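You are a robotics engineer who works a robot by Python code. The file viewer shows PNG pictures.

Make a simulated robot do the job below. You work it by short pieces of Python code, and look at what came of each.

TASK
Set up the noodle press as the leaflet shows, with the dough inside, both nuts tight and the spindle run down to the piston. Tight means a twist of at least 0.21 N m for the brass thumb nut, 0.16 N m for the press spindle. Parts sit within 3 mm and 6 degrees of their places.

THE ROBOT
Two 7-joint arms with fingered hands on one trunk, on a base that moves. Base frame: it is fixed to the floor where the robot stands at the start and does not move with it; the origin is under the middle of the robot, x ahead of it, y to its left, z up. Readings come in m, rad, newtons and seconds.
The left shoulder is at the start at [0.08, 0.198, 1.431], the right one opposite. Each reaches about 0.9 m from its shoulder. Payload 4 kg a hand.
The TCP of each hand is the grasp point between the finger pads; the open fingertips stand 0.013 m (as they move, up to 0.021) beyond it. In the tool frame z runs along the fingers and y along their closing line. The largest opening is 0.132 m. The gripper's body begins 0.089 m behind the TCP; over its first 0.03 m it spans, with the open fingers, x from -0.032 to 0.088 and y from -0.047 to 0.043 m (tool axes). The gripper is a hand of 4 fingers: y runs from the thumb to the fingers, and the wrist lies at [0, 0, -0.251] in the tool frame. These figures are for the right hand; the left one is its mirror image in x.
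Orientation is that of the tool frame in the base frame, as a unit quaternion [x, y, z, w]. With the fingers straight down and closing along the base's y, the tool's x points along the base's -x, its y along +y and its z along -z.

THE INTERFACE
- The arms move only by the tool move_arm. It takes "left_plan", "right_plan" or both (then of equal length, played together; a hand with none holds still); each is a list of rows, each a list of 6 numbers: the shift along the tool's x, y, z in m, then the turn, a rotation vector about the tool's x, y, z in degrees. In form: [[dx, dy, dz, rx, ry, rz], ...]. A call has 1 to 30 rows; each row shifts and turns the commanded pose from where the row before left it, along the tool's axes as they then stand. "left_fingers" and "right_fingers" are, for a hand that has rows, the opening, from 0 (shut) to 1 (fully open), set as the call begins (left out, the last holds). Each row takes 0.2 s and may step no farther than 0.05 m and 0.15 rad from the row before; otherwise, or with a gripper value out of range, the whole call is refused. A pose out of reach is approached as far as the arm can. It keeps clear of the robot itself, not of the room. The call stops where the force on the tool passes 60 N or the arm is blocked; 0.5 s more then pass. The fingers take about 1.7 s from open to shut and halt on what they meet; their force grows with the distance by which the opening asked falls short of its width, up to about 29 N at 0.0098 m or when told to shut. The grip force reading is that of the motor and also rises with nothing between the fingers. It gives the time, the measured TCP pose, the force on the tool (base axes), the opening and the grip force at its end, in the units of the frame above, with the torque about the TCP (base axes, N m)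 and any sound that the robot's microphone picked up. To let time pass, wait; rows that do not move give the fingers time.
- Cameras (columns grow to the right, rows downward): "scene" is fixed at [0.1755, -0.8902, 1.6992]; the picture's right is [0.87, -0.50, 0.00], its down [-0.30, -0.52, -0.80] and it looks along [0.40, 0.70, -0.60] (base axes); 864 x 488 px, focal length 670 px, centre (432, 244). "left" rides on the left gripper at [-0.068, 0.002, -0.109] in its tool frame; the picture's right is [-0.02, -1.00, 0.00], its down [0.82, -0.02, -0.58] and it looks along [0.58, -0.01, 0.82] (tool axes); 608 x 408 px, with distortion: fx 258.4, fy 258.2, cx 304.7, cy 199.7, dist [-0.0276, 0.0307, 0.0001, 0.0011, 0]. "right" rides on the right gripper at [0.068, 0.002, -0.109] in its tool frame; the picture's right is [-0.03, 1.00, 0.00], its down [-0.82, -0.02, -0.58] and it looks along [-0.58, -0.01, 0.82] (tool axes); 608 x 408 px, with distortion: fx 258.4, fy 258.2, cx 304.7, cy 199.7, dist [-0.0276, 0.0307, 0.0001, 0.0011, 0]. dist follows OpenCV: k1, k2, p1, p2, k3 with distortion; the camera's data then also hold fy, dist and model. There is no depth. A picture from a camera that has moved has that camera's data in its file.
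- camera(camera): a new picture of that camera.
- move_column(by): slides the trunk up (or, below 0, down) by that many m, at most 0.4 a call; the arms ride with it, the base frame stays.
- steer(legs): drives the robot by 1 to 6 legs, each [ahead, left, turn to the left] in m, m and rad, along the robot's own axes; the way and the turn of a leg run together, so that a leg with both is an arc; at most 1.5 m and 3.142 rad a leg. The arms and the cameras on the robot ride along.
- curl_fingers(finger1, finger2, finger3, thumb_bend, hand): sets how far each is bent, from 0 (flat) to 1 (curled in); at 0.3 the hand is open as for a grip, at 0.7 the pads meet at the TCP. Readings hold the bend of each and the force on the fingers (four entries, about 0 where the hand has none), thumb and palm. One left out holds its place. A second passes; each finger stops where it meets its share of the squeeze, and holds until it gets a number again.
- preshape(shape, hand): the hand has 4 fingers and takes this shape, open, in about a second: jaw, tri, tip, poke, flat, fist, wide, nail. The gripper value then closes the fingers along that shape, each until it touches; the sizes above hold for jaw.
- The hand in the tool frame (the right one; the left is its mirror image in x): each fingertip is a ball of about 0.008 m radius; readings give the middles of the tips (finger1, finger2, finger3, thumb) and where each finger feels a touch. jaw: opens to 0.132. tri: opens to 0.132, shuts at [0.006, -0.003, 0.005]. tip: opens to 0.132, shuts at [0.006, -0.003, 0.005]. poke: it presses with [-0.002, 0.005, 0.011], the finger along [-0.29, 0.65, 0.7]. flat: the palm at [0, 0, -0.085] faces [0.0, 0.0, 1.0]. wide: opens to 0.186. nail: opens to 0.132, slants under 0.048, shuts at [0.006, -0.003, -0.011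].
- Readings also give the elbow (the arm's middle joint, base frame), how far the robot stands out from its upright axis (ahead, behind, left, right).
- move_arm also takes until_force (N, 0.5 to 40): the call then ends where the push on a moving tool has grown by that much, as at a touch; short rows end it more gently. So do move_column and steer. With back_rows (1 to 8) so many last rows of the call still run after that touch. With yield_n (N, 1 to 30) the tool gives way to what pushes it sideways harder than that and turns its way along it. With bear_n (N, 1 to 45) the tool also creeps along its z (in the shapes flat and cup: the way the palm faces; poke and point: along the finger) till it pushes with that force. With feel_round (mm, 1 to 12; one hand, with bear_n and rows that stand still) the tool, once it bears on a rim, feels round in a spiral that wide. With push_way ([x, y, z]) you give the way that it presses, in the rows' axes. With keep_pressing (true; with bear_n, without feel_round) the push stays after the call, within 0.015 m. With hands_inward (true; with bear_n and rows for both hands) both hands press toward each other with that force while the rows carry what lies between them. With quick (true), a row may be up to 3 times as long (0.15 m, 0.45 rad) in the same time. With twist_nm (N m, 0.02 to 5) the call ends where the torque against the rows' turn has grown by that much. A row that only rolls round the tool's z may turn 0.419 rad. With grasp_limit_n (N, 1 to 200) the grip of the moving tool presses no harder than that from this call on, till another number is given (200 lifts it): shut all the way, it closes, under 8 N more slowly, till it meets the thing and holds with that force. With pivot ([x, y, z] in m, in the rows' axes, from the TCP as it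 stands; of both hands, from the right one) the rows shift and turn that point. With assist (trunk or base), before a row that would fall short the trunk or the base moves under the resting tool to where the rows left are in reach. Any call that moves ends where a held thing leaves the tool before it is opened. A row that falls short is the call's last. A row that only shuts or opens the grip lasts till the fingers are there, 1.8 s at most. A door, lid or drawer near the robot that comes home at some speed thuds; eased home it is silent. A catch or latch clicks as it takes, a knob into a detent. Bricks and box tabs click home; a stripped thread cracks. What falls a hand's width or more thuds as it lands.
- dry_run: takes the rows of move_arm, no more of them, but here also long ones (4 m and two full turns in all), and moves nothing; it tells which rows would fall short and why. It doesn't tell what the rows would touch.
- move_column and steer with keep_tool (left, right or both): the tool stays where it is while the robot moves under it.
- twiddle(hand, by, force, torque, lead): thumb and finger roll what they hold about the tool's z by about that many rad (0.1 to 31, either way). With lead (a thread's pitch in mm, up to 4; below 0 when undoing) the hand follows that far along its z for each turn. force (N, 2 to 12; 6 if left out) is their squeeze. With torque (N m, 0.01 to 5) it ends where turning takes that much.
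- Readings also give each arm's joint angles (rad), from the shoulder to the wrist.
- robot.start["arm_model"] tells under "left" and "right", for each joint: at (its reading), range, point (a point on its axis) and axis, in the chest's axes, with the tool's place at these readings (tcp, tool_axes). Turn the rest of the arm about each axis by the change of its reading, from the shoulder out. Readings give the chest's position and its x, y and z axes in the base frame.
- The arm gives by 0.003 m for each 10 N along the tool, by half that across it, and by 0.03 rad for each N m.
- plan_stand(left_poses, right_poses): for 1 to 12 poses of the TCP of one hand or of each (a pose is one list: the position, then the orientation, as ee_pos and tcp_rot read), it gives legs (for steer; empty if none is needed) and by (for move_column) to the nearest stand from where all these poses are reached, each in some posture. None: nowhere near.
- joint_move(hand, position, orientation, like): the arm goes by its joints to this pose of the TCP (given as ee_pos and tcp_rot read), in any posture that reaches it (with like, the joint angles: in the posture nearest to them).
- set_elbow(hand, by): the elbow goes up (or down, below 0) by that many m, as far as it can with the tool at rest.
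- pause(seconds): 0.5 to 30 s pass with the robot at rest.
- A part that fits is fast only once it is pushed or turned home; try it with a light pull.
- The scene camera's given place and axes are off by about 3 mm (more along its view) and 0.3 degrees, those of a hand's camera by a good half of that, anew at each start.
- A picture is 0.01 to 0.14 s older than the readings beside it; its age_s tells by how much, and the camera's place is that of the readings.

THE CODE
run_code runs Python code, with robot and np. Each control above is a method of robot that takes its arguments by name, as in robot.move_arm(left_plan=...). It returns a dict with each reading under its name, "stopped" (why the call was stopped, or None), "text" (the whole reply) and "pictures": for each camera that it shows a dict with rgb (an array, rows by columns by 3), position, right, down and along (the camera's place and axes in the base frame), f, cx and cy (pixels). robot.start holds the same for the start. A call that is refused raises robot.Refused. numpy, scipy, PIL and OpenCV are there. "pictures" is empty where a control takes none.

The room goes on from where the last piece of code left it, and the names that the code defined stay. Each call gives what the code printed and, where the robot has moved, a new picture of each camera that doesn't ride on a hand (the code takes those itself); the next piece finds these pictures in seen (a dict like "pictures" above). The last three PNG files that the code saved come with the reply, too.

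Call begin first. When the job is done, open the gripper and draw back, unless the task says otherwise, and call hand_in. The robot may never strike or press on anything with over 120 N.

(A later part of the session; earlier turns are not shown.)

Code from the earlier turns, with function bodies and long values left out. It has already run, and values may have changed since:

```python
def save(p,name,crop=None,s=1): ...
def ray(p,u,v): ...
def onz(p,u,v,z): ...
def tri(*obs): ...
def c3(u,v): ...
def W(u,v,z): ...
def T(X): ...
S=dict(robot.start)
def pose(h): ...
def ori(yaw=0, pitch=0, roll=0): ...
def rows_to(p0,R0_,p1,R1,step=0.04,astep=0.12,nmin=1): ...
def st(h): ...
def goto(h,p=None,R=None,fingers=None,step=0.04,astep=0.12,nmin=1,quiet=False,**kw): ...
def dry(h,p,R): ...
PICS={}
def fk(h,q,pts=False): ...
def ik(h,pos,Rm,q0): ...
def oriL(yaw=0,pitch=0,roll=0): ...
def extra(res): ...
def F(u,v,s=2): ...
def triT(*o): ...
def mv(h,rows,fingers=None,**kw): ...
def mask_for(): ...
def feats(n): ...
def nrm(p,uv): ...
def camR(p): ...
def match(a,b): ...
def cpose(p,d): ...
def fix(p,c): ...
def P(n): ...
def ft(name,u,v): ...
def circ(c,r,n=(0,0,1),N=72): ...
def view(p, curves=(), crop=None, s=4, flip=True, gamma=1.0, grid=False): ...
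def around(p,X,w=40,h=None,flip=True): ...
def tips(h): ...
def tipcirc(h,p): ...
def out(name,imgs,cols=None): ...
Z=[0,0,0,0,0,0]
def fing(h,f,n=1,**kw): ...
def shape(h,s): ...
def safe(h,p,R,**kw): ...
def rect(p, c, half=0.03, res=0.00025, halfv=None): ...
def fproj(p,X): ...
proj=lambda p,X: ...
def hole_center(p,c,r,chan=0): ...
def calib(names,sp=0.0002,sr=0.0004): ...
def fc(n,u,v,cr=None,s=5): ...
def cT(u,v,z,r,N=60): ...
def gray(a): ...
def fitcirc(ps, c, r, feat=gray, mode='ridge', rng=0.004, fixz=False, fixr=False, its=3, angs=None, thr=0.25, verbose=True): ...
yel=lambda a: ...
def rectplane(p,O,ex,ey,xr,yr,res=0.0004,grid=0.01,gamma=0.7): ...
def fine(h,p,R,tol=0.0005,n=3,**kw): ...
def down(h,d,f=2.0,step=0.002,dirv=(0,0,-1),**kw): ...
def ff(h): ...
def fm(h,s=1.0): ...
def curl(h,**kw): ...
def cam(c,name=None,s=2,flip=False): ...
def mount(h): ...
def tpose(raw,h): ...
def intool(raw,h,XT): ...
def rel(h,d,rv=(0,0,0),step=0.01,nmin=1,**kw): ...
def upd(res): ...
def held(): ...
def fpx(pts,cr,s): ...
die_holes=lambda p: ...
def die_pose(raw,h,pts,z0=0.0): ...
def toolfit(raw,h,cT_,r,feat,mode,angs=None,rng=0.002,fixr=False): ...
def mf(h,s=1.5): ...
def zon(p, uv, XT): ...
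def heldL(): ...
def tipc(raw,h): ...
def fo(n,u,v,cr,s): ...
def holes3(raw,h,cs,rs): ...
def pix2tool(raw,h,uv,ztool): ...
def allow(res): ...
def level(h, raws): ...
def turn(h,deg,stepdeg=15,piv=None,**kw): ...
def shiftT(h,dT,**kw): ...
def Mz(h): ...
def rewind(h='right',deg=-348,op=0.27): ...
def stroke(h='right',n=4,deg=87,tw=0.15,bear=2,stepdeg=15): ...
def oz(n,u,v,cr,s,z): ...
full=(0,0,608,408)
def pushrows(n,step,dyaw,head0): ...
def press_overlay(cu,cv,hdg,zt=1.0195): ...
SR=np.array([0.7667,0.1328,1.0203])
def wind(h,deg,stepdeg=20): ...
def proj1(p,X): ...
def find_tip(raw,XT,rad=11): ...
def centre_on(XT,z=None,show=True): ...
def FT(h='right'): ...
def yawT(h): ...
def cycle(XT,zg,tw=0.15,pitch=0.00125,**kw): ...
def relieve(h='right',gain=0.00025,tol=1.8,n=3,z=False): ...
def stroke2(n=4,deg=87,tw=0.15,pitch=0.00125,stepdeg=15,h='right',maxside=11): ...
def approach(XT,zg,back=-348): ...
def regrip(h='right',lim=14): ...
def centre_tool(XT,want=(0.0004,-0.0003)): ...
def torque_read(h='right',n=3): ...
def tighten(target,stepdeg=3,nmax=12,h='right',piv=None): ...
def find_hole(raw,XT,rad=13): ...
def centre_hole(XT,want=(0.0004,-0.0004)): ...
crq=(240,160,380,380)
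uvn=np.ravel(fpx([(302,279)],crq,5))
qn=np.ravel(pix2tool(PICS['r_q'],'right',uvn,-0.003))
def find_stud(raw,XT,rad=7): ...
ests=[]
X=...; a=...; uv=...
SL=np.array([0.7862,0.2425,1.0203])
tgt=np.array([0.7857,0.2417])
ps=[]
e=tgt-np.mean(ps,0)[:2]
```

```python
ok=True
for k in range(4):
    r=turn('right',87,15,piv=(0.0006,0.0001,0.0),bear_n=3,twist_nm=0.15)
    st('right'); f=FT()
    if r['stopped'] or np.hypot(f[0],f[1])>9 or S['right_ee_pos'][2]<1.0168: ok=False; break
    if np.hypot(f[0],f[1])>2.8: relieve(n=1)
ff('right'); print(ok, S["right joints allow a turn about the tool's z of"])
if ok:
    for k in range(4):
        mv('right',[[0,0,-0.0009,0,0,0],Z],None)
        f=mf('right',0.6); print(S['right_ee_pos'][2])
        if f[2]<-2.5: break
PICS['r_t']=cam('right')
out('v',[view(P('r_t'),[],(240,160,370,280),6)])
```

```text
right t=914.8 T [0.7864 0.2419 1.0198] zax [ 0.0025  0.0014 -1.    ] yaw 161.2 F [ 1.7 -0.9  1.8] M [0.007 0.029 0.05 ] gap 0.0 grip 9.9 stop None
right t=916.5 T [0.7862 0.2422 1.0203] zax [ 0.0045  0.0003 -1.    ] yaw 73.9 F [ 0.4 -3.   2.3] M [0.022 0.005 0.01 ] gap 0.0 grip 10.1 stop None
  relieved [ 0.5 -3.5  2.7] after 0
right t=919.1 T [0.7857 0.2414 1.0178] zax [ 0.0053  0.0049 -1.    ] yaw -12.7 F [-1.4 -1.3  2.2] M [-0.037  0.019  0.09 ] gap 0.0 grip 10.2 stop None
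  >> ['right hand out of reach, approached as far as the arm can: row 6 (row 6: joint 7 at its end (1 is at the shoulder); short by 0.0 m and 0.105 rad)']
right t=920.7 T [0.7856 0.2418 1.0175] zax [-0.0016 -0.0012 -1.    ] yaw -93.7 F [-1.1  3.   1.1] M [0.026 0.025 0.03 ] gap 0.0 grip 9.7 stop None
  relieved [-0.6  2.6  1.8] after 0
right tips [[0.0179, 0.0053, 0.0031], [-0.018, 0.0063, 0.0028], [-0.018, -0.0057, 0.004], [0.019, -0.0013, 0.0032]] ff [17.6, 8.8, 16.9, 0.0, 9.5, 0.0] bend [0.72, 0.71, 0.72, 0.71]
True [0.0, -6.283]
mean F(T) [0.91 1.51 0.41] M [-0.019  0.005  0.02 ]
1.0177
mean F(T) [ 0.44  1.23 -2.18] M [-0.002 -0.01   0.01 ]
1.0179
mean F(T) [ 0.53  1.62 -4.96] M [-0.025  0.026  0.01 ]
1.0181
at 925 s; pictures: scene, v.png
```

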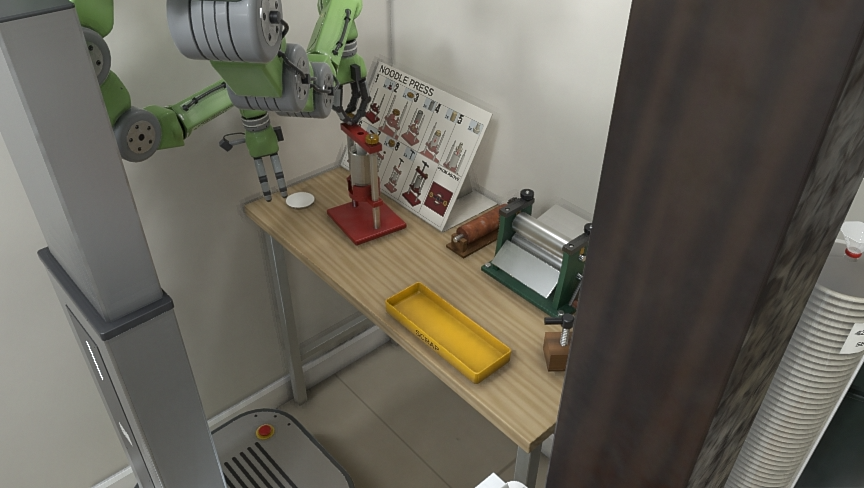

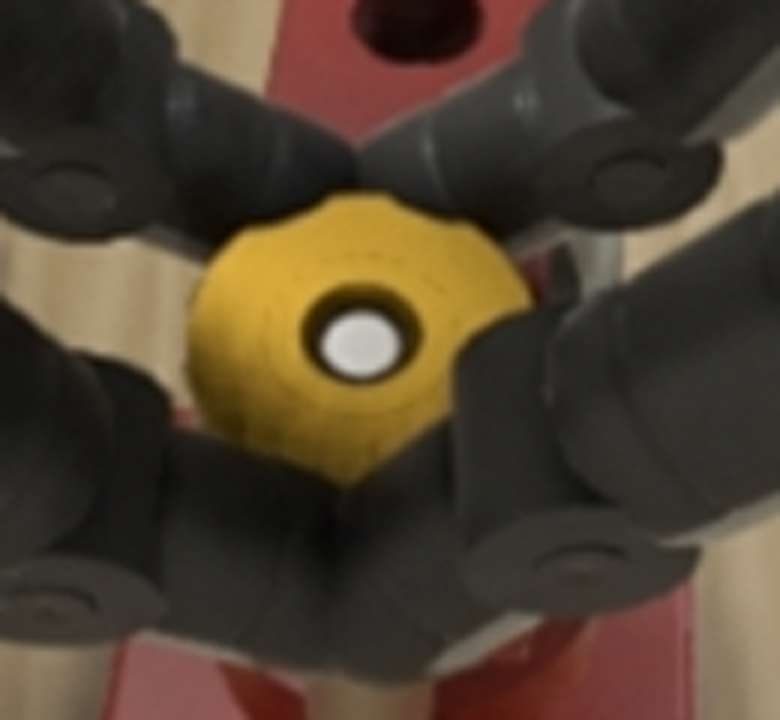

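```python
def wind_to(yaw_target_ccw):
    y=yawT('right')      # now near the clockwise end
    d=(yaw_target_ccw-y)
    return wind('right',-d)
def approach2(XT,zg):
    d,z=centre_tool(XT)
    if np.hypot(*d)>0.005: return False
    mv('right',[[0.8*d[0],0.8*d[1],0,0,0,0],Z],None); z1=S['right_ee_pos'][2]
    down('right',(z+z1)/2-zg,2.5,0.002)
    if S['stopped']: return False
    for i in range(3):
        d,z=centre_tool(XT)
        if np.hypot(*d)>0.004: return False
        dz=float(np.clip(z-zg,-0.002,0.002))*0.6
        if np.hypot(*d)<0.0008 and abs(dz)<0.0006: break
        mv('right',[[0.7*d[0],0.7*d[1],dz,0,0,0],Z],None)
    return True
def cycle2(XT,zg,pitch=0.0012,lim=10,yaw0=250,deg=84):
    r=wind_to(yaw0); st('right')
    if r['stopped']: return 'wind'
    if not approach2(XT,zg): return 'approach'
    regrip(lim=lim)
    if sum(np.array(S['right_finger forces'])>2)<2: return 'nogrip'
    res=stroke2(pitch=pitch,deg=deg); ff('right'); mf('right',0.6)
    if res=='ok':
        fing('right',0.3,2)
        PICS['r_j']=cam('right')
        shiftT('right',(0,0,0.017)); st('right')
    else: PICS['r_j']=cam('right')
    return res
mv('right',[[0,0,0.001,0,0,0],Z],None)
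fing('right',0.3,2); ff('right')
shiftT('right',(0,0,0.019)); st('right')
res=cycle2(SL,1.0225); print(res)
out('v',[view(P('r_t'),[],(240,160,370,280),6),view(P('r_j'),[],(240,160,370,280),6)],2)
```

```text
right tips [[0.0181, 0.0276, 0.0054], [-0.0178, 0.0275, 0.005], [-0.0176, -0.0281, 0.0055], [0.0179, -0.0281, 0.0044]] ff [0.1, 0.0, 0.0, 0.0, 0.0, 0.0] bend [0.58, 0.58, 0.58, 0.57]
right t=927.5 T [0.7858 0.2418 1.0399] zax [ 0.0016  0.0012 -1.    ] yaw -93.7 F [ 0.5 -0.6  0.8] M [-0.01   0.002 -0.01 ] gap 0.0413 grip 0.0 stop None
right t=931.5 T [0.7851 0.2416 1.0393] zax [ 0.0027 -0.0008 -1.    ] yaw -110.1 F [-0.3 -0.1 -0.5] M [ 0.034 -0.029  0.04 ] gap 0.0413 grip 0.0 stop None
px [306.6 169.9] area 75 in tool [ 1.5  0.2 17.8] tcp z 1.0381
right t=934.4 T [0.7864 0.2432 1.0218] zax [ 0.0027 -0.0008 -1.    ] yaw -110.4 F [ 0.3  0.4 -0.2] M [-0.014 -0.017 -0.03 ] gap 0.0413 grip 0.1 stop None
px [306.4 189.5] area 90 in tool [-0.7  0.   1.4] tcp z 1.0217
px [307.3 187.1] area 88 in tool [0.5 0.5 1.7] tcp z 1.022
px [304.5 186.5] area 88 in tool [-0.3 -0.9  3.6] tcp z 1.0239
  relieved [ 1.4 -0.7  0.1] after 0
right t=939.2 T [0.7872 0.2418 1.0215] zax [ 0.0027 -0.0008 -1.    ] yaw -110.3 F [ 1.1 -0.8 -0.4] M [-0.024 -0.015  0.03 ] gap 0.0051 grip 7.3 stop None
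right tips [[0.018, 0.0083, 0.0045], [-0.0175, 0.0056, 0.0042], [-0.0179, -0.0091, 0.0033], [0.0194, -0.0076, 0.0044]] ff [5.6, 6.9, 4.6, 0.1, 4.1, 0.0] bend [0.7, 0.71, 0.71, 0.68]
right t=940.8 T [0.7858 0.2421 1.0212] zax [ 0.0015  0.0058 -1.    ] yaw 165.5 F [-2.5 -1.5  0.1] M [0.002 0.051 0.   ] gap 0.0036 grip 7.2 stop None
  relieved [-2.1 -0.7 -0. ] after 1
right t=945.0 T [0.784  0.2429 1.0213] zax [-0.0011  0.0017 -1.    ] yaw 81.4 F [-1.2  3.  -1.9] M [ 0.039 -0.009  0.04 ] gap 0.0022 grip 10.0 stop None
  relieved [-0.4  2.1 -3. ] after 1
right t=948.6 T [0.7857 0.2439 1.0223] zax [ 0.0017 -0.0023 -1.    ] yaw -2.5 F [ 4.   1.6 -3.3] M [0.012 0.007 0.02 ] gap 0.0021 grip 10.0 stop None
  relieved [ 1.3  0.9 -3.3] after 1
right t=951.9 T [0.7865 0.2432 1.0213] zax [ 0.0039 -0.0046 -1.    ] yaw -86.5 F [ 2.5 -2.8 -2.9] M [-0.026 -0.025  0.   ] gap 0.002 grip 9.7 stop None
turned 337
right tips [[0.0177, 0.0059, 0.0034], [-0.0181, 0.0048, 0.0048], [-0.0183, -0.0064, 0.0048], [0.0186, -0.007, 0.0039]] ff [9.3, 13.6, 8.9, 0.0, 7.2, 0.1] bend [0.71, 0.71, 0.71, 0.69]
mean F(T) [ 3.19 -3.14 -3.1 ] M [-0.029 -0.034  0.02 ]
right t=954.9 T [0.7864 0.2429 1.04  ] zax [ 0.0087  0.0021 -1.    ] yaw -86.1 F [ 0.7 -0.3  0.1] M [-0.     0.041  0.03 ] gap 0.0405 grip 0.2 stop None
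ok
at 955 s; pictures: scene, v.png
```

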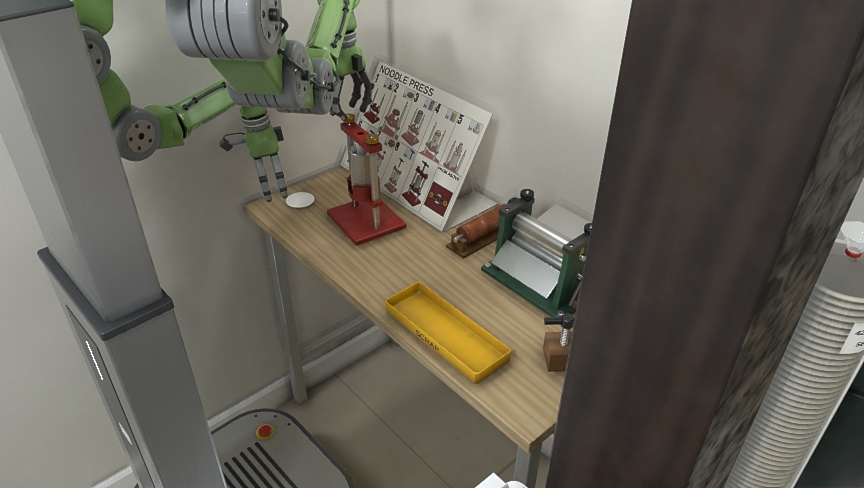

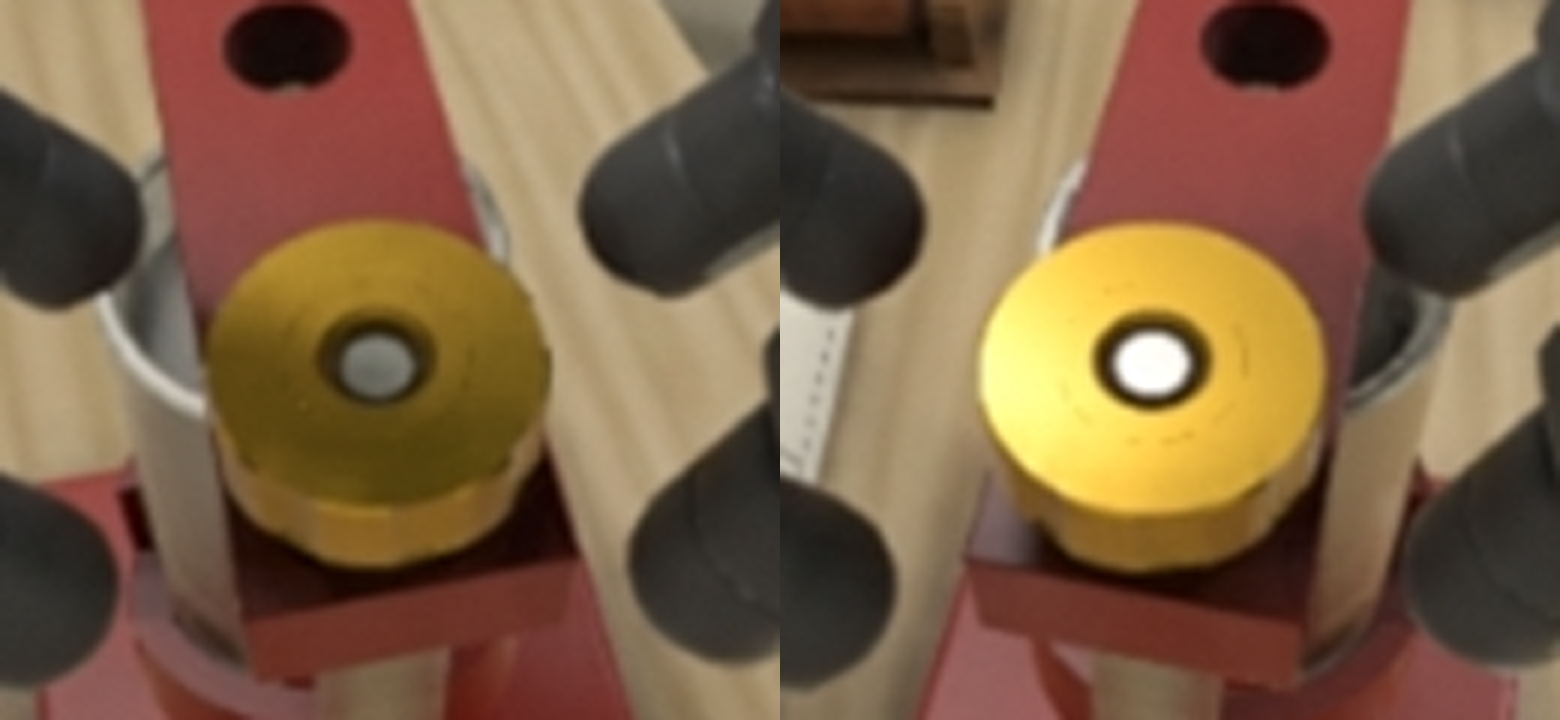

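```python
res=cycle2(SL,1.0215); print(res)
out('v',[view(P('r_t'),[],(240,160,370,280),6),view(P('r_j'),[],(240,160,370,280),6)],2)
```

```text
right t=958.9 T [0.7855 0.2436 1.0408] zax [ 0.0018  0.0009 -1.    ] yaw -110.1 F [-0.5 -0.1 -0.9] M [ 0.017 -0.014 -0.02 ] gap 0.0405 grip 0.0 stop None
px [306.6 170.8] area 74 in tool [-0.2  0.3 19.8] tcp z 1.0401
right t=961.7 T [0.7869 0.2422 1.0208] zax [ 0.0037 -0.0026 -1.    ] yaw -110.1 F [-0.3  1.1 -0.3] M [-0.005 -0.019  0.   ] gap 0.0405 grip 0.1 stop None
px [306. 187.] area 87 in tool [ 0.9 -0.1  1.2] tcp z 1.0215
  relieved [0.1 0.4 0. ] after 0
right t=964.6 T [0.786  0.2418 1.0216] zax [ 0.0037 -0.0026 -1.    ] yaw -110.1 F [-0.  -0.6 -0.2] M [-0.041 -0.    -0.03 ] gap 0.0038 grip 10.1 stop None
right tips [[0.0178, 0.0055, 0.0039], [-0.018, 0.0067, 0.0037], [-0.0185, -0.0063, 0.0052], [0.0189, -0.0066, 0.003]] ff [14.3, 7.2, 13.9, 0.0, 6.0, 0.0] bend [0.71, 0.71, 0.71, 0.69]
right t=966.3 T [0.7856 0.2417 1.0211] zax [ 0.0024  0.0015 -1.    ] yaw 165.6 F [ 1.  -2.6 -0.7] M [ 0.027 -0.017  0.02 ] gap 0.0033 grip 10.5 stop None
  relieved [-1.1 -2.3  0.4] after 1
right t=969.9 T [0.7856 0.2419 1.0214] zax [-0.0005 -0.0028 -1.    ] yaw 81.6 F [1.1 4.8 0.8] M [ 0.017 -0.014  0.05 ] gap 0.0029 grip 9.5 stop None
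  relieved [-1.6  0.8  0.3] after 1
right t=973.4 T [0.7861 0.2432 1.0207] zax [-0.004   0.0005 -1.    ] yaw -2.2 F [ 0.6  2.5 -0.2] M [-0.022 -0.005 -0.01 ] gap 0.0029 grip 10.3 stop None
right t=975.2 T [0.7862 0.2428 1.0204] zax [ 0.0015  0.0013 -1.    ] yaw -86.5 F [ 2.8 -0.9  0.7] M [ 0.005 -0.022  0.04 ] gap 0.0028 grip 9.4 stop None
turned 337
right tips [[0.0179, 0.0033, 0.0038], [-0.0185, 0.0061, 0.0025], [-0.0187, -0.0041, 0.0042], [0.0199, -0.006, 0.0028]] ff [20.7, 8.9, 19.8, 0.1, 5.8, 0.0] bend [0.72, 0.71, 0.72, 0.69]
mean F(T) [ 2.7  -1.49  0.04] M [0.002 0.01  0.03 ]
right t=978.2 T [0.786  0.2427 1.0364] zax [ 0.  0. -1.] yaw -86.2 F [ 0.1 -0.6  0.4] M [-0.032 -0.003  0.02 ] gap 0.0414 grip 0.1 stop None
ok
at 978 s; pictures: scene, v.png
```

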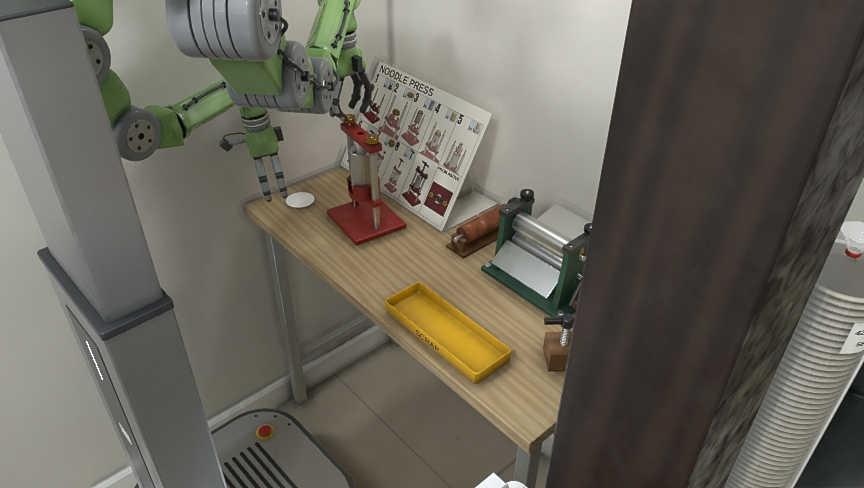

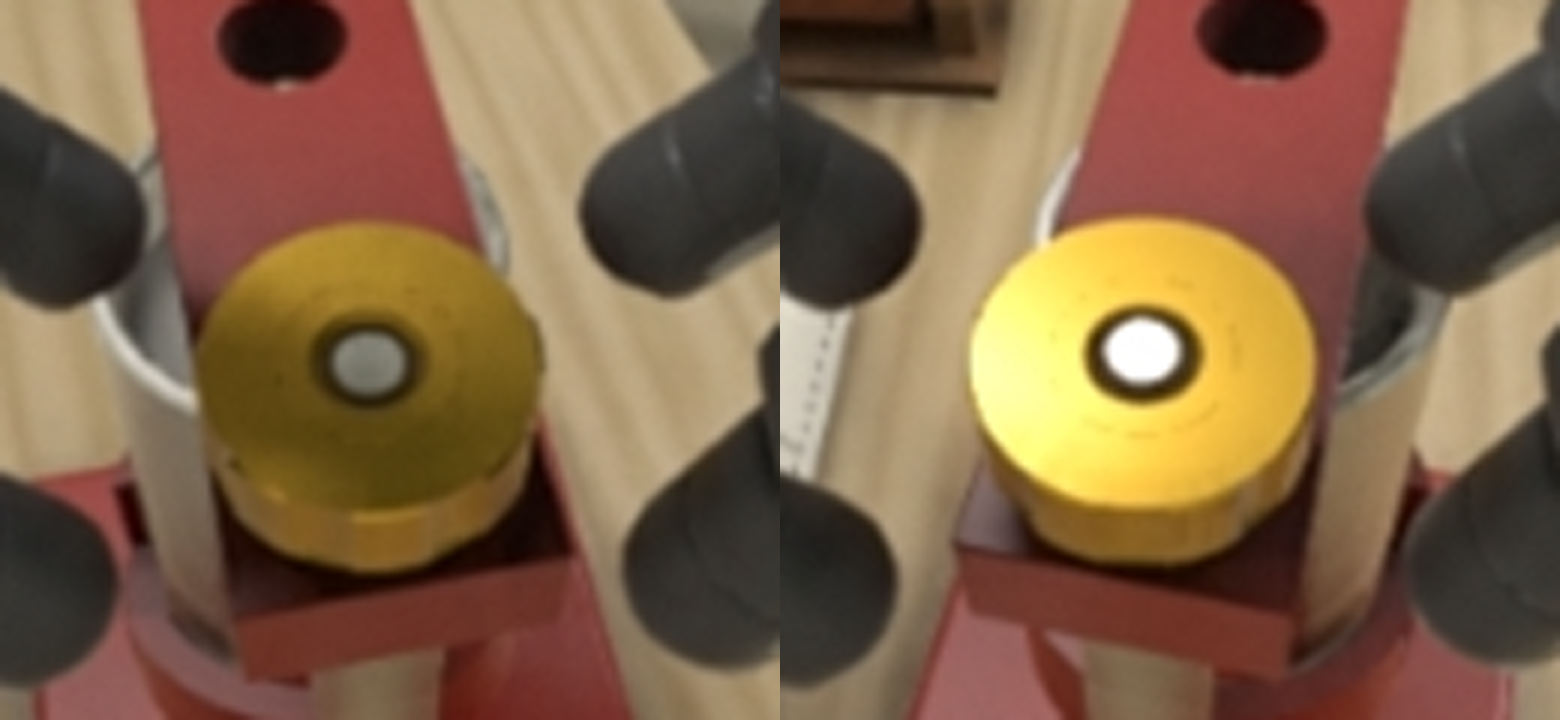

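```python
res=cycle2(SL,1.0208); print(res)
im1=view(P('r_j'),[],(240,160,370,280),6)
if res=='ok':
    res=cycle2(SL,1.0200,pitch=0.001); print(res)
out('v',[im1,view(P('r_j'),[],(240,160,370,280),6)],2)
```

```text
right t=982.0 T [0.7845 0.2436 1.0378] zax [-0.0046  0.0043 -1.    ] yaw -109.7 F [-0.6 -0.1  0.4] M [0.017 0.027 0.03 ] gap 0.0414 grip 0.2 stop None
px [308.  172.3] area 79 in tool [ 0.2  1.1 17.3] tcp z 1.0376
right t=984.7 T [0.786  0.2423 1.0211] zax [-0.0037  0.0026 -1.    ] yaw -110.0 F [ 0.3  0.9 -0.4] M [ 0.017 -0.014 -0.02 ] gap 0.0414 grip 0.0 stop None
px [306.5 187.3] area 92 in tool [0.5 0.1 1.4] tcp z 1.0217
  relieved [ 0.4  0.9 -0.1] after 0
right t=987.6 T [0.7862 0.2422 1.0208] zax [-0.0037  0.0026 -1.    ] yaw -110.0 F [0.6 1.7 0.1] M [ 0.019 -0.005 -0.01 ] gap 0.0054 grip 7.0 stop None
right tips [[0.0184, 0.0105, 0.0042], [-0.0175, 0.0093, 0.0052], [-0.0181, -0.0103, 0.0043], [0.0192, -0.008, 0.0053]] ff [5.5, 4.6, 4.6, 0.1, 4.9, 0.0] bend [0.69, 0.7, 0.69, 0.69]
right t=989.3 T [0.7856 0.2417 1.0181] zax [ 0.001   0.0039 -1.    ] yaw 165.8 F [-1.7 -0.5  0.5] M [-0.022 -0.005  0.04 ] gap 0.0053 grip 9.7 stop None
right t=991.4 T [0.7858 0.2418 1.0185] zax [ 0.0011 -0.0017 -1.    ] yaw 82.3 F [-2.2 -0.2  1.1] M [ 0.024  0.015 -0.01 ] gap 0.0049 grip 7.0 stop None
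right t=993.0 T [0.7861 0.2415 1.0182] zax [ 0.  0. -1.] yaw -1.6 F [-2.4  2.9  0.4] M [0.026 0.025 0.03 ] gap 0.0039 grip 10.2 stop None
  relieved [-1.7  0.8 -0.2] after 1
right t=996.7 T [0.7868 0.2429 1.0206] zax [ 0.0013 -0.0015 -1.    ] yaw -86.1 F [ 0.7 -0.6  0.3] M [ 0.027 -0.017  0.05 ] gap 0.0022 grip 7.2 stop None
turned 336
right tips [[0.0179, 0.0067, 0.0043], [-0.0178, 0.0062, 0.0038], [-0.0178, -0.007, 0.0044], [0.019, -0.0059, 0.0046]] ff [9.8, 7.3, 9.2, 0.0, 6.0, 0.1] bend [0.71, 0.71, 0.71, 0.7]
mean F(T) [ 1.55 -1.17 -0.15] M [0.031 0.044 0.06 ]
right t=999.6 T [0.7865 0.2425 1.0387] zax [ 0.  0. -1.] yaw -85.8 F [ 0.1  0.6 -0.2] M [-0.051  0.002 -0.01 ] gap 0.04 grip 0.1 stop None
ok
right t=1003.7 T [0.7865 0.2421 1.0392] zax [ 0.  0. -1.] yaw -109.7 F [-0.1  0.5  0.9] M [-0.005  0.022  0.   ] gap 0.04 grip 0.1 stop None
px [306.5 171. ] area 78 in tool [ 0.3  0.3 18.7] tcp z 1.039
right t=1006.4 T [0.7857 0.2449 1.0205] zax [-0.0018 -0.0009 -1.    ] yaw -110.0 F [ 0.2 -0.3  0.5] M [-0.019  0.005  0.01 ] gap 0.04 grip 0.0 stop None
px [307.5 190.5] area 95 in tool [-0.2  0.7 -0.4] tcp z 1.0199
px [305.5 189.5] area 97 in tool [-0.3 -0.3  0.7] tcp z 1.021
px [306.7 188.1] area 98 in tool [ 1.4  0.3 -0.6] tcp z 1.0197
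  relieved [-1.6 -2.5 -0.2] after 1
right t=1013.2 T [0.7863 0.2417 1.0185] zax [ 0.  0. -1.] yaw -109.7 F [ 0.2  0.7 -0.1] M [-0.003  0.032  0.02 ] gap 0.0018 grip 7.3 stop None
right tips [[0.0171, 0.0066, 0.0036], [-0.0179, 0.0076, 0.0047], [-0.0179, -0.0075, 0.0046], [0.0194, -0.0062, 0.004]] ff [5.7, 7.0, 6.1, 0.1, 6.4, 0.1] bend [0.71, 0.71, 0.71, 0.7]
right t=1014.9 T [0.7858 0.2413 1.0178] zax [-0.0044 -0.001  -1.    ] yaw 165.8 F [-1.6  1.5 -0.8] M [0.032 0.003 0.04 ] gap 0.0026 grip 10.4 stop None
right t=1016.6 T [0.786  0.2419 1.0179] zax [-0.0023  0.0033 -1.    ] yaw 82.1 F [-1.1  2.7  0.4] M [-0.003  0.032  0.2  ] gap 0.0015 grip 10.2 stop None
  relieved [-0.1  1.8 -0.2] after 1
  >> ['stopped in row 5 (right hand): the torque grew by the amount asked; the commanded pose is now the measured one']
right t=1020.7 T [0.7861 0.2429 1.0181] zax [-0.002  -0.0002 -1.    ] yaw 26.7 F [-1.6 -0.8  0.3] M [-0.022 -0.005  0.22 ] gap 0.0012 grip 9.5 stop stopped in row 5 (right hand): the torque grew by the amount asked; the commanded pose is now the measured one
turned 224
right tips [[0.0183, 0.0056, 0.003], [-0.0188, 0.0081, 0.004], [-0.018, -0.0039, 0.0025], [0.0188, -0.0071, 0.004]] ff [17.2, 10.4, 18.6, 0.0, 0.0, 0.1] bend [0.72, 0.7, 0.72, 0.7]
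mean F(T) [-0.75  0.61 -0.32] M [ 0.017 -0.014  0.18 ]
stop
at 1021 s; pictures: scene, v.png
```

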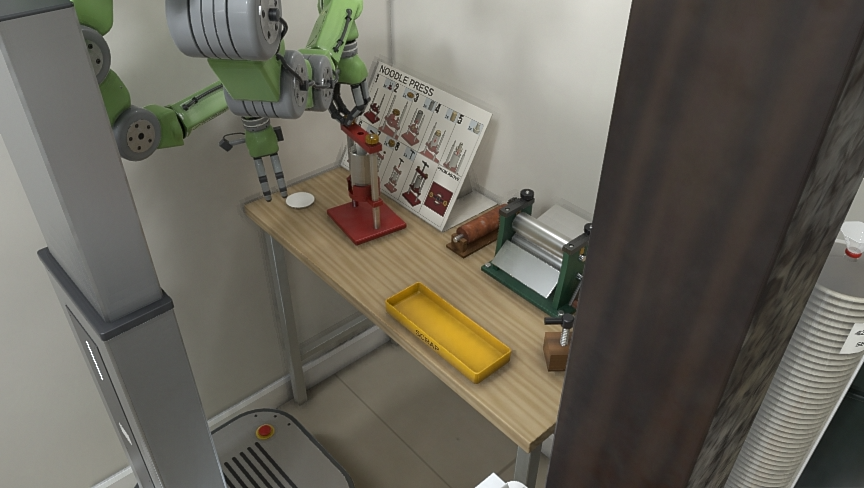

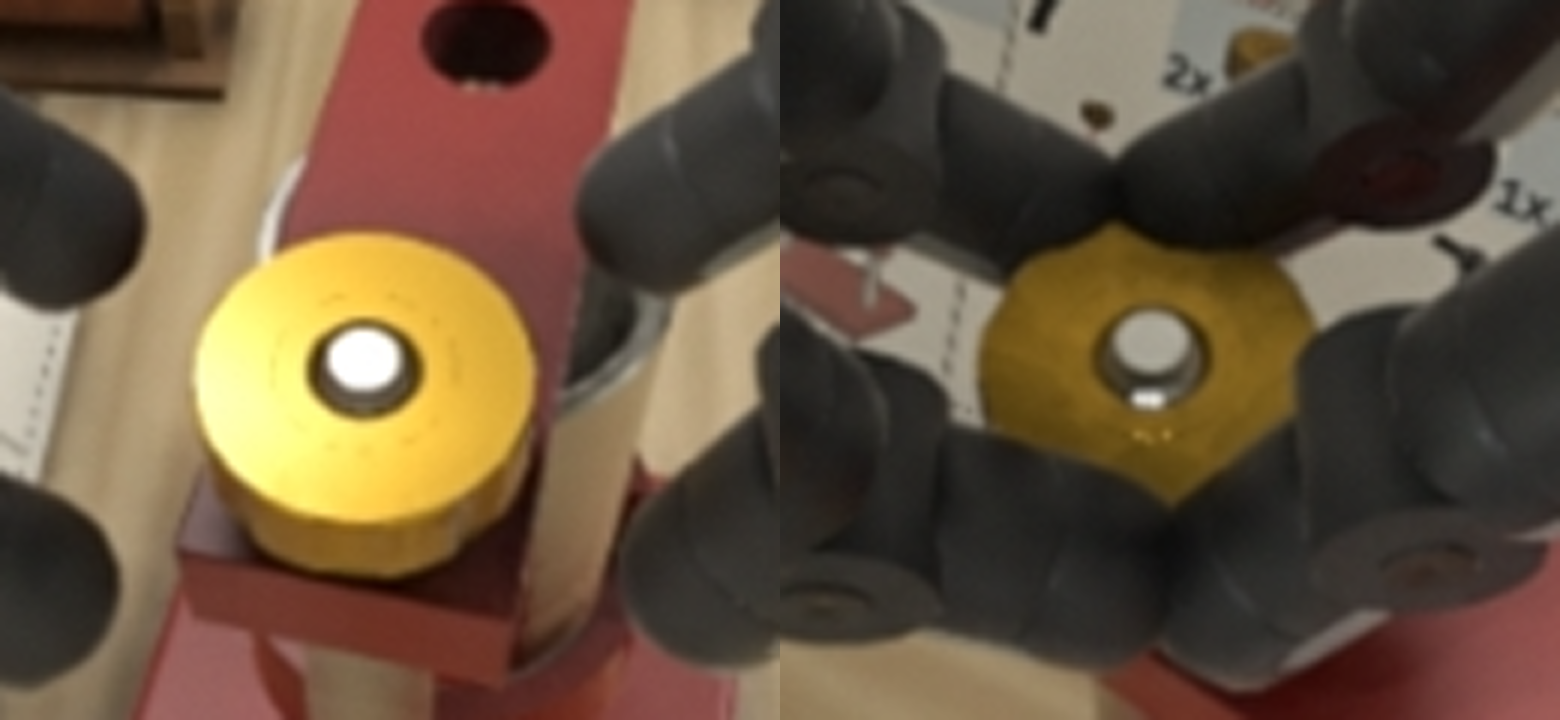

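```python
print(torque_read())
mv('right',[Z]*3,0.0,grasp_limit_n=14); ff('right')
print(torque_read())
tighten(0.31,3,10)
```

```text
(0.15333333333333332, [0.15, 0.15, 0.16])
right tips [[0.0183, 0.0056, 0.003], [-0.0188, 0.0081, 0.004], [-0.018, -0.0039, 0.0025], [0.019, -0.0061, 0.0042]] ff [0.1, 14.7, 20.5, 0.1, 0.0, 0.0] bend [0.72, 0.7, 0.72, 0.71]
(0.17, [0.17, 0.18, 0.16])
0 yaw 23.8 Mz [0.3, 0.31] F [1.1 1.  0. ] ff [0.0, 0.0, 28.9, 0.0, 0.0, 0.0] []
1 yaw 21.3 Mz [0.42, 0.44] F [ 0.8  1.1 -0.1] ff [0.1, 0.0, 38.1, 0.0, 0.0, 0.1] []
at 1028 s; pictures: scene
```

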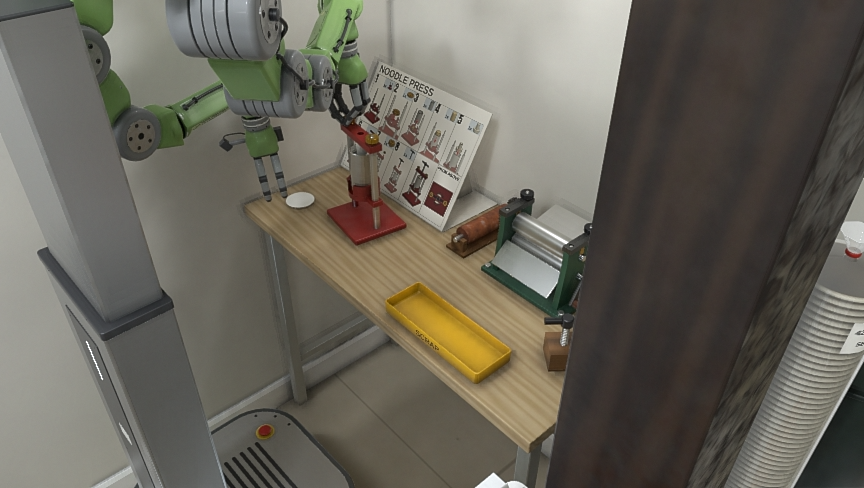

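```python
mv('right',[[0,0,0,0,0,-4],Z],None)
print(torque_read(n=1))
fing('right',0.32,2); ff('right')
shiftT('right',(0,0,0.02)); st('right')
safe('right',W(0.776,0.188,1.10),ori(20,0),step=0.02,fingers=0.8)
PICS['r_u']=cam('right','ru',flip=True)
```

```text
(0.2, [0.2])
right tips [[0.0181, 0.0295, 0.0048], [-0.0177, 0.0292, 0.0051], [-0.0176, -0.0289, 0.0051], [0.0177, -0.0313, 0.0044]] ff [0.1, 0.0, 0.1, 0.0, 0.0, 0.0] bend [0.57, 0.57, 0.57, 0.57]
right t=1032.0 T [0.7852 0.2418 1.0375] zax [ 0.0016  0.0042 -1.    ] yaw 24.4 F [ 0.1 -0.2  0.8] M [0.041 0.    0.02 ] gap 0.043 grip 0.0 stop None
right t=1033.5 T [0.7763 0.1889 1.0995] zax [-0.0059 -0.0023 -1.    ] yaw 20.1 F [ 0.6 -1.4 -0.6] M [ 0.007 -0.012 -0.02 ] gap 0.1037 grip 0.0 stop None
at 1034 s; pictures: scene, ru.png
```

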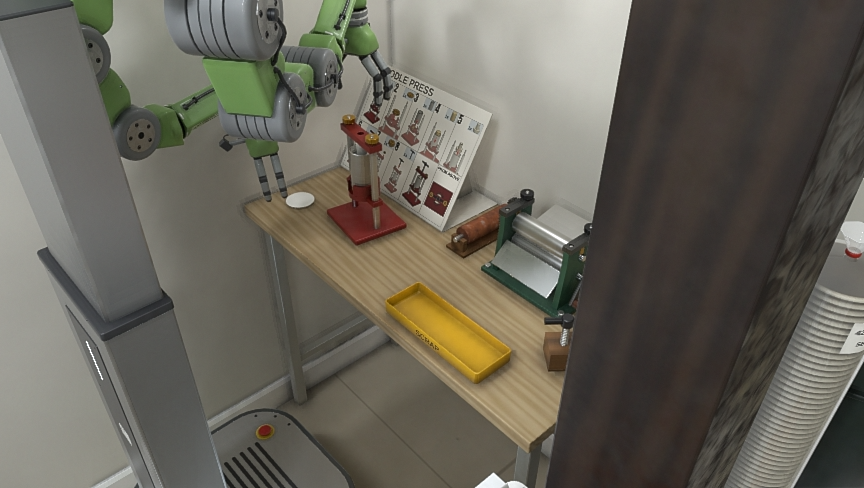

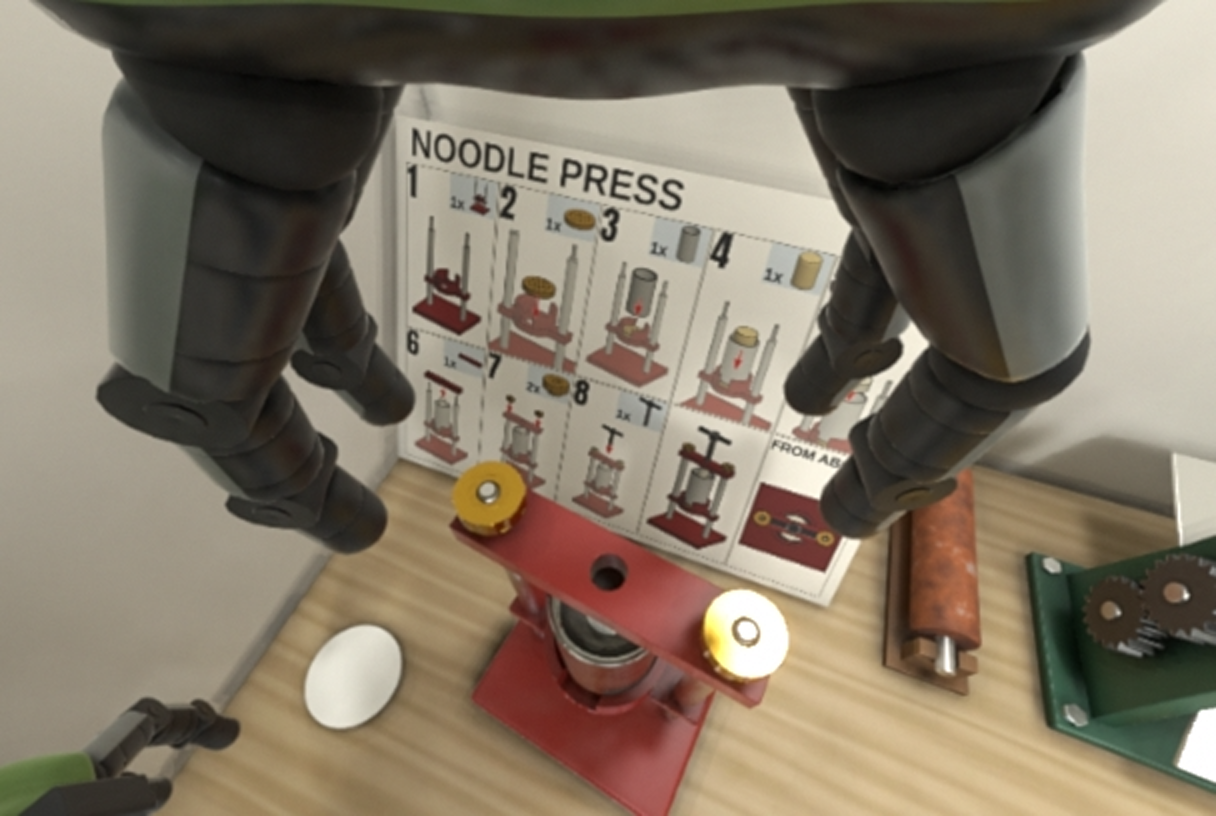

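```python
crh=(270,250,340,320)
print('hole',oz('r_u',609,572,full,2,1.0015),'L',oz('r_u',488,490,full,2,1.0203),'R',oz('r_u',746,631,full,2,1.0203))
safe('right',W(SR[0],SR[1],1.07),ori(40,0),step=0.02,fingers=0.3)
safe('right',W(SR[0],SR[1],1.038),ori(40,0),step=0.01)
ok=approach2(SR,1.0192); print(ok)
if ok:
    regrip(lim=12)
    print(torque_read(n=2))
    tighten(0.30,2,10)
PICS['r_j']=cam('right')
out('v',[view(P('r_t'),[],(240,160,370,280),6),view(P('r_j'),[],(240,160,370,280),6)],2)
```

```text
hole [0.7749 0.1851 1.0015] L [0.7853 0.2404 1.0203] R [0.7644 0.1317 1.0203]
right t=1035.5 T [0.766  0.1337 1.0693] zax [ 0.0039  0.0009 -1.    ] yaw 39.7 F [0.1 0.5 0.9] M [0.017 0.027 0.01 ] gap 0.0388 grip 0.1 stop None
right t=1036.8 T [0.7678 0.1307 1.0378] zax [ 0.0019  0.0005 -1.    ] yaw 39.7 F [0.8 0.1 0.4] M [-0.007  0.012  0.05 ] gap 0.0406 grip 0.2 stop None
px [308.5 167.1] area 78 in tool [ 3.4  1.4 17.6] tcp z 1.0379
right t=1040.0 T [0.7646 0.1326 1.022 ] zax [ 0.0019  0.0005 -1.    ] yaw 39.7 F [ 0.1  0.3 -0.2] M [-0.019  0.005  0.   ] gap 0.0406 grip 0.0 stop None
px [306.6 189.9] area 77 in tool [-0.8  0.2  1.1] tcp z 1.0214
px [306.3 189.4] area 95 in tool [ 0.9  0.  -1.1] tcp z 1.0192
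True
  relieved [0.7 1.3 0. ] after 0
right t=1043.7 T [0.7655 0.133  1.0197] zax [-0.0019 -0.0005 -1.    ] yaw 40.2 F [1.4 0.2 0.2] M [ 0.049 -0.012  0.12 ] gap 0.0036 grip 12.2 stop None
right tips [[0.0174, 0.006, 0.0026], [-0.0181, 0.0064, 0.0041], [-0.0178, -0.0062, 0.0034], [0.0195, -0.0067, 0.0035]] ff [8.6, 12.3, 10.4, 0.1, 9.5, 0.0] bend [0.71, 0.71, 0.71, 0.69]
(0.135, [0.13, 0.14])
0 yaw 38.5 Mz [0.22, 0.13] F [ 1.2  1.6 -0.1] ff [9.8, 12.5, 11.8, 0.0, 9.7, 0.0] []
1 yaw 36.6 Mz [0.23, 0.25] F [ 0.9  2.3 -0.3] ff [11.7, 14.0, 14.0, 0.0, 10.7, 0.0] []
2 yaw 34.4 Mz [0.26, 0.23] F [-2.3 -0.7 -2.8] ff [13.4, 14.3, 15.1, 0.0, 14.1, 0.0] []
3 yaw 32.8 Mz [0.26, 0.28] F [-2.9  0.1 -3.3] ff [15.4, 14.5, 16.2, 0.0, 13.4, 0.0] []
4 yaw 30.3 Mz [0.21, 0.25] F [-2.8 -0.1 -0.1] ff [20.1, 12.7, 18.5, 0.1, 0.0, 0.1] []
5 yaw 28.4 Mz [0.28, 0.27] F [-4.6  0.7 -0. ] ff [27.2, 13.7, 22.7, 0.0, 0.0, 0.0] []
6 yaw 26.5 Mz [0.28, 0.32] F [-3.5  0.2  0.1] ff [29.4, 13.7, 24.5, 0.0, 0.0, 0.0] []
at 1058 s; pictures: scene, v.png
```

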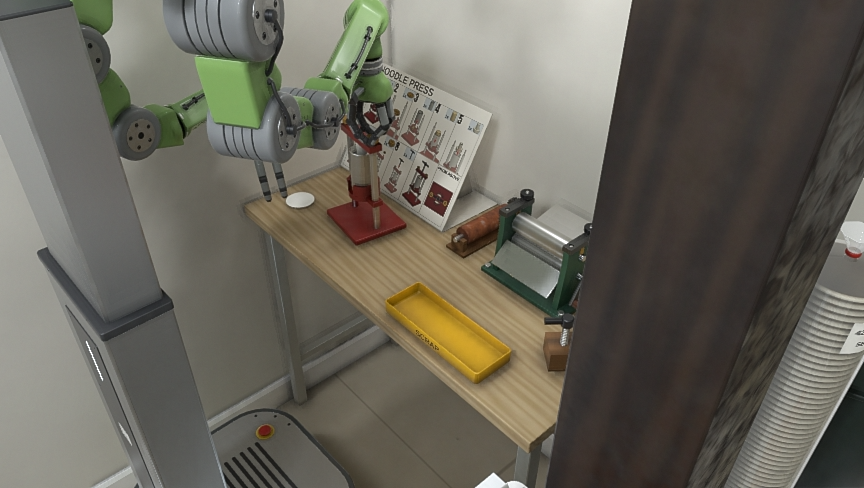

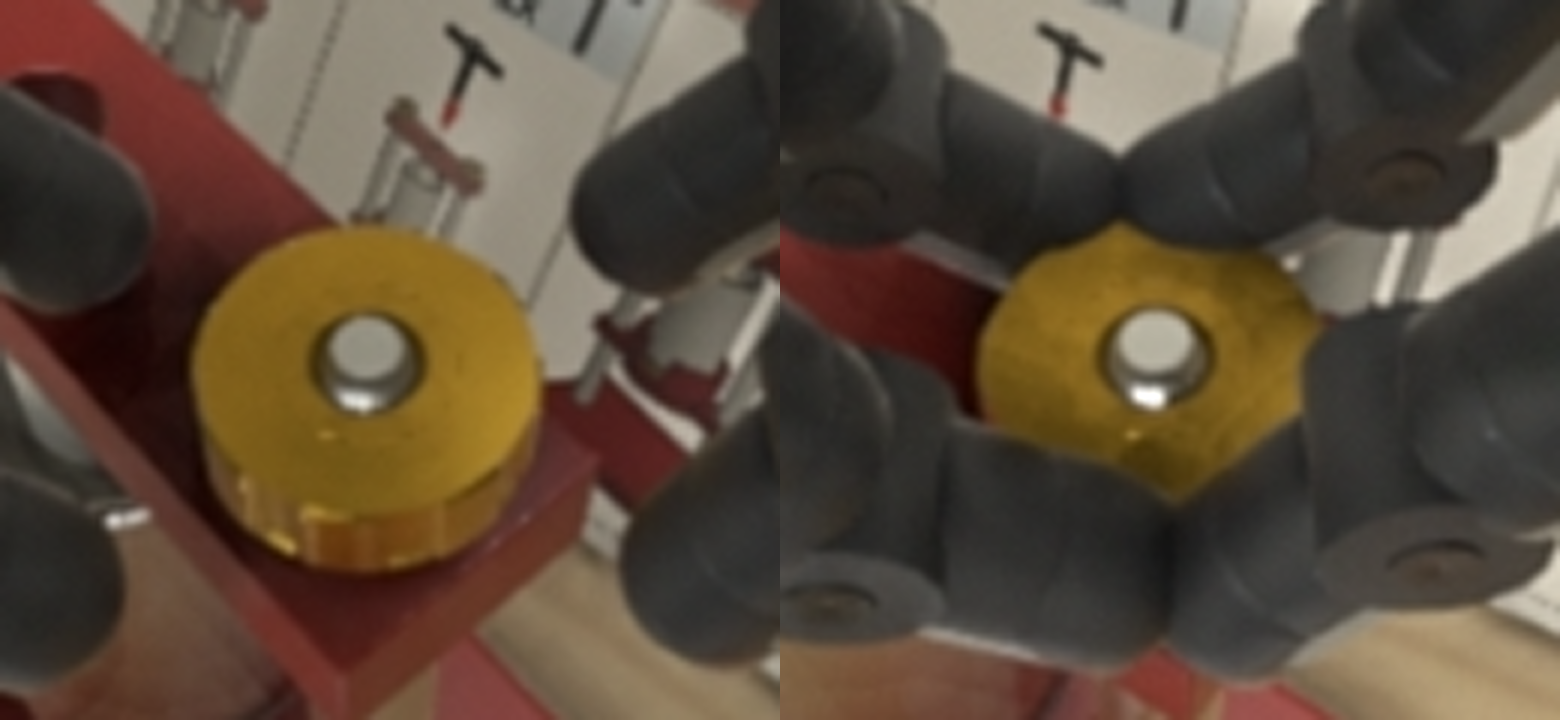

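```python
m=tighten(0.365,2,10)
mv('right',[[0,0,0,0,0,-3],Z],None)
fing('right',0.32,2); ff('right')
shiftT('right',(0,0,0.02)); st('right')
safe('right',W(0.765,0.12,1.10),ori(10,0),step=0.02,fingers=0.8)
```

```text
0 yaw 24.7 Mz [0.36, 0.33] F [-4.  0. -0.] ff [30.7, 13.8, 25.4, 0.0, 0.0, 0.0] []
1 yaw 22.6 Mz [0.34, 0.37] F [-4.3  0.3  0.4] ff [31.6, 13.8, 25.9, 0.0, 0.0, 0.1] []
2 yaw 20.8 Mz [0.33, 0.38] F [-4.4 -0.2 -0.3] ff [32.8, 13.9, 26.3, 0.0, 0.1, 0.1] []
3 yaw 18.9 Mz [0.38, 0.37] F [-4.9 -0.3  0. ] ff [33.4, 13.9, 26.8, 0.0, 0.0, 0.1] []
right tips [[0.0176, 0.0291, 0.0054], [-0.0184, 0.0284, 0.0047], [-0.0176, -0.0306, 0.0054], [0.0181, -0.03, 0.0046]] ff [0.0, 0.0, 0.0, 0.1, 0.0, 0.1] bend [0.57, 0.57, 0.57, 0.57]
right t=1067.4 T [0.7651 0.1329 1.0403] zax [-0.0043  0.0037 -1.    ] yaw 21.3 F [ 0.1  0.8 -0.6] M [ 0.017 -0.014  0.02 ] gap 0.0432 grip 0.1 stop None
right t=1068.6 T [0.764  0.1199 1.0979] zax [ 0.006  -0.0002 -1.    ] yaw 9.8 F [-0.1 -0.3  0.6] M [ 0.005 -0.022  0.   ] gap 0.1036 grip 0.0 stop None
at 1069 s; pictures: scene
```

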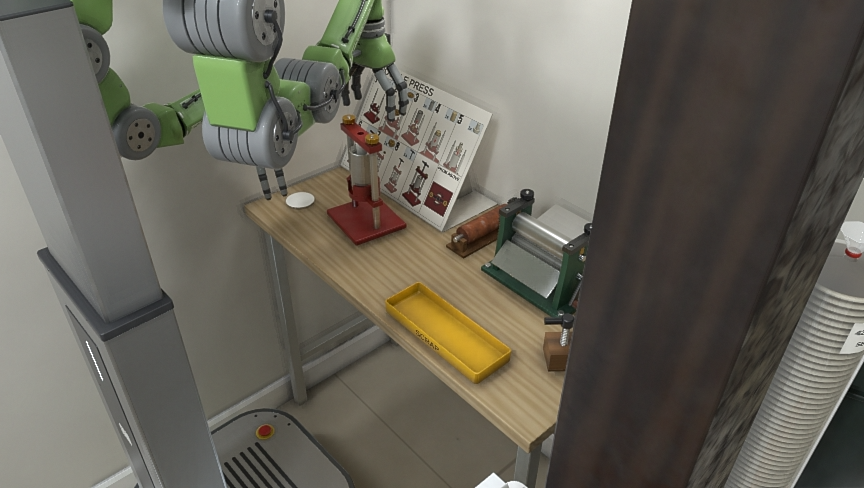

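```python
safe('right',W(0.73,-0.15,1.08),ori(0,0))
safe('right',W(0.72,-0.36,1.00),ori(0,0))
PICS['r_s1']=cam('right','s1',flip=True)
safe('right',W(0.735,-0.42,0.95),ori(-20,0))
PICS['r_s2']=cam('right','s2',flip=True)
print(S['stands out'])
```

```text
right t=1070.5 T [ 0.732  -0.15    1.0796] zax [-0.0005 -0.004  -1.    ] yaw -0.2 F [-0.2  0.5 -0.8] M [ 0.005 -0.022  0.02 ] gap 0.1048 grip 0.0 stop None
right t=1072.8 T [ 0.7181 -0.3596  1.0019] zax [-0.0022 -0.0017 -1.    ] yaw -0.2 F [-0.4 -0.   1. ] M [-0.01   0.002 -0.01 ] gap 0.1048 grip 0.0 stop None
right t=1073.9 T [ 0.7334 -0.4204  0.9497] zax [-0.0073  0.0105 -0.9999] yaw -19.5 F [-0.3 -1.2  0.7] M [0.   0.   0.01] gap 0.1048 grip 0.0 stop None
[0.518, 0.275, 0.34, 0.578]
at 1074 s; pictures: scene, s1.png, s2.png
```

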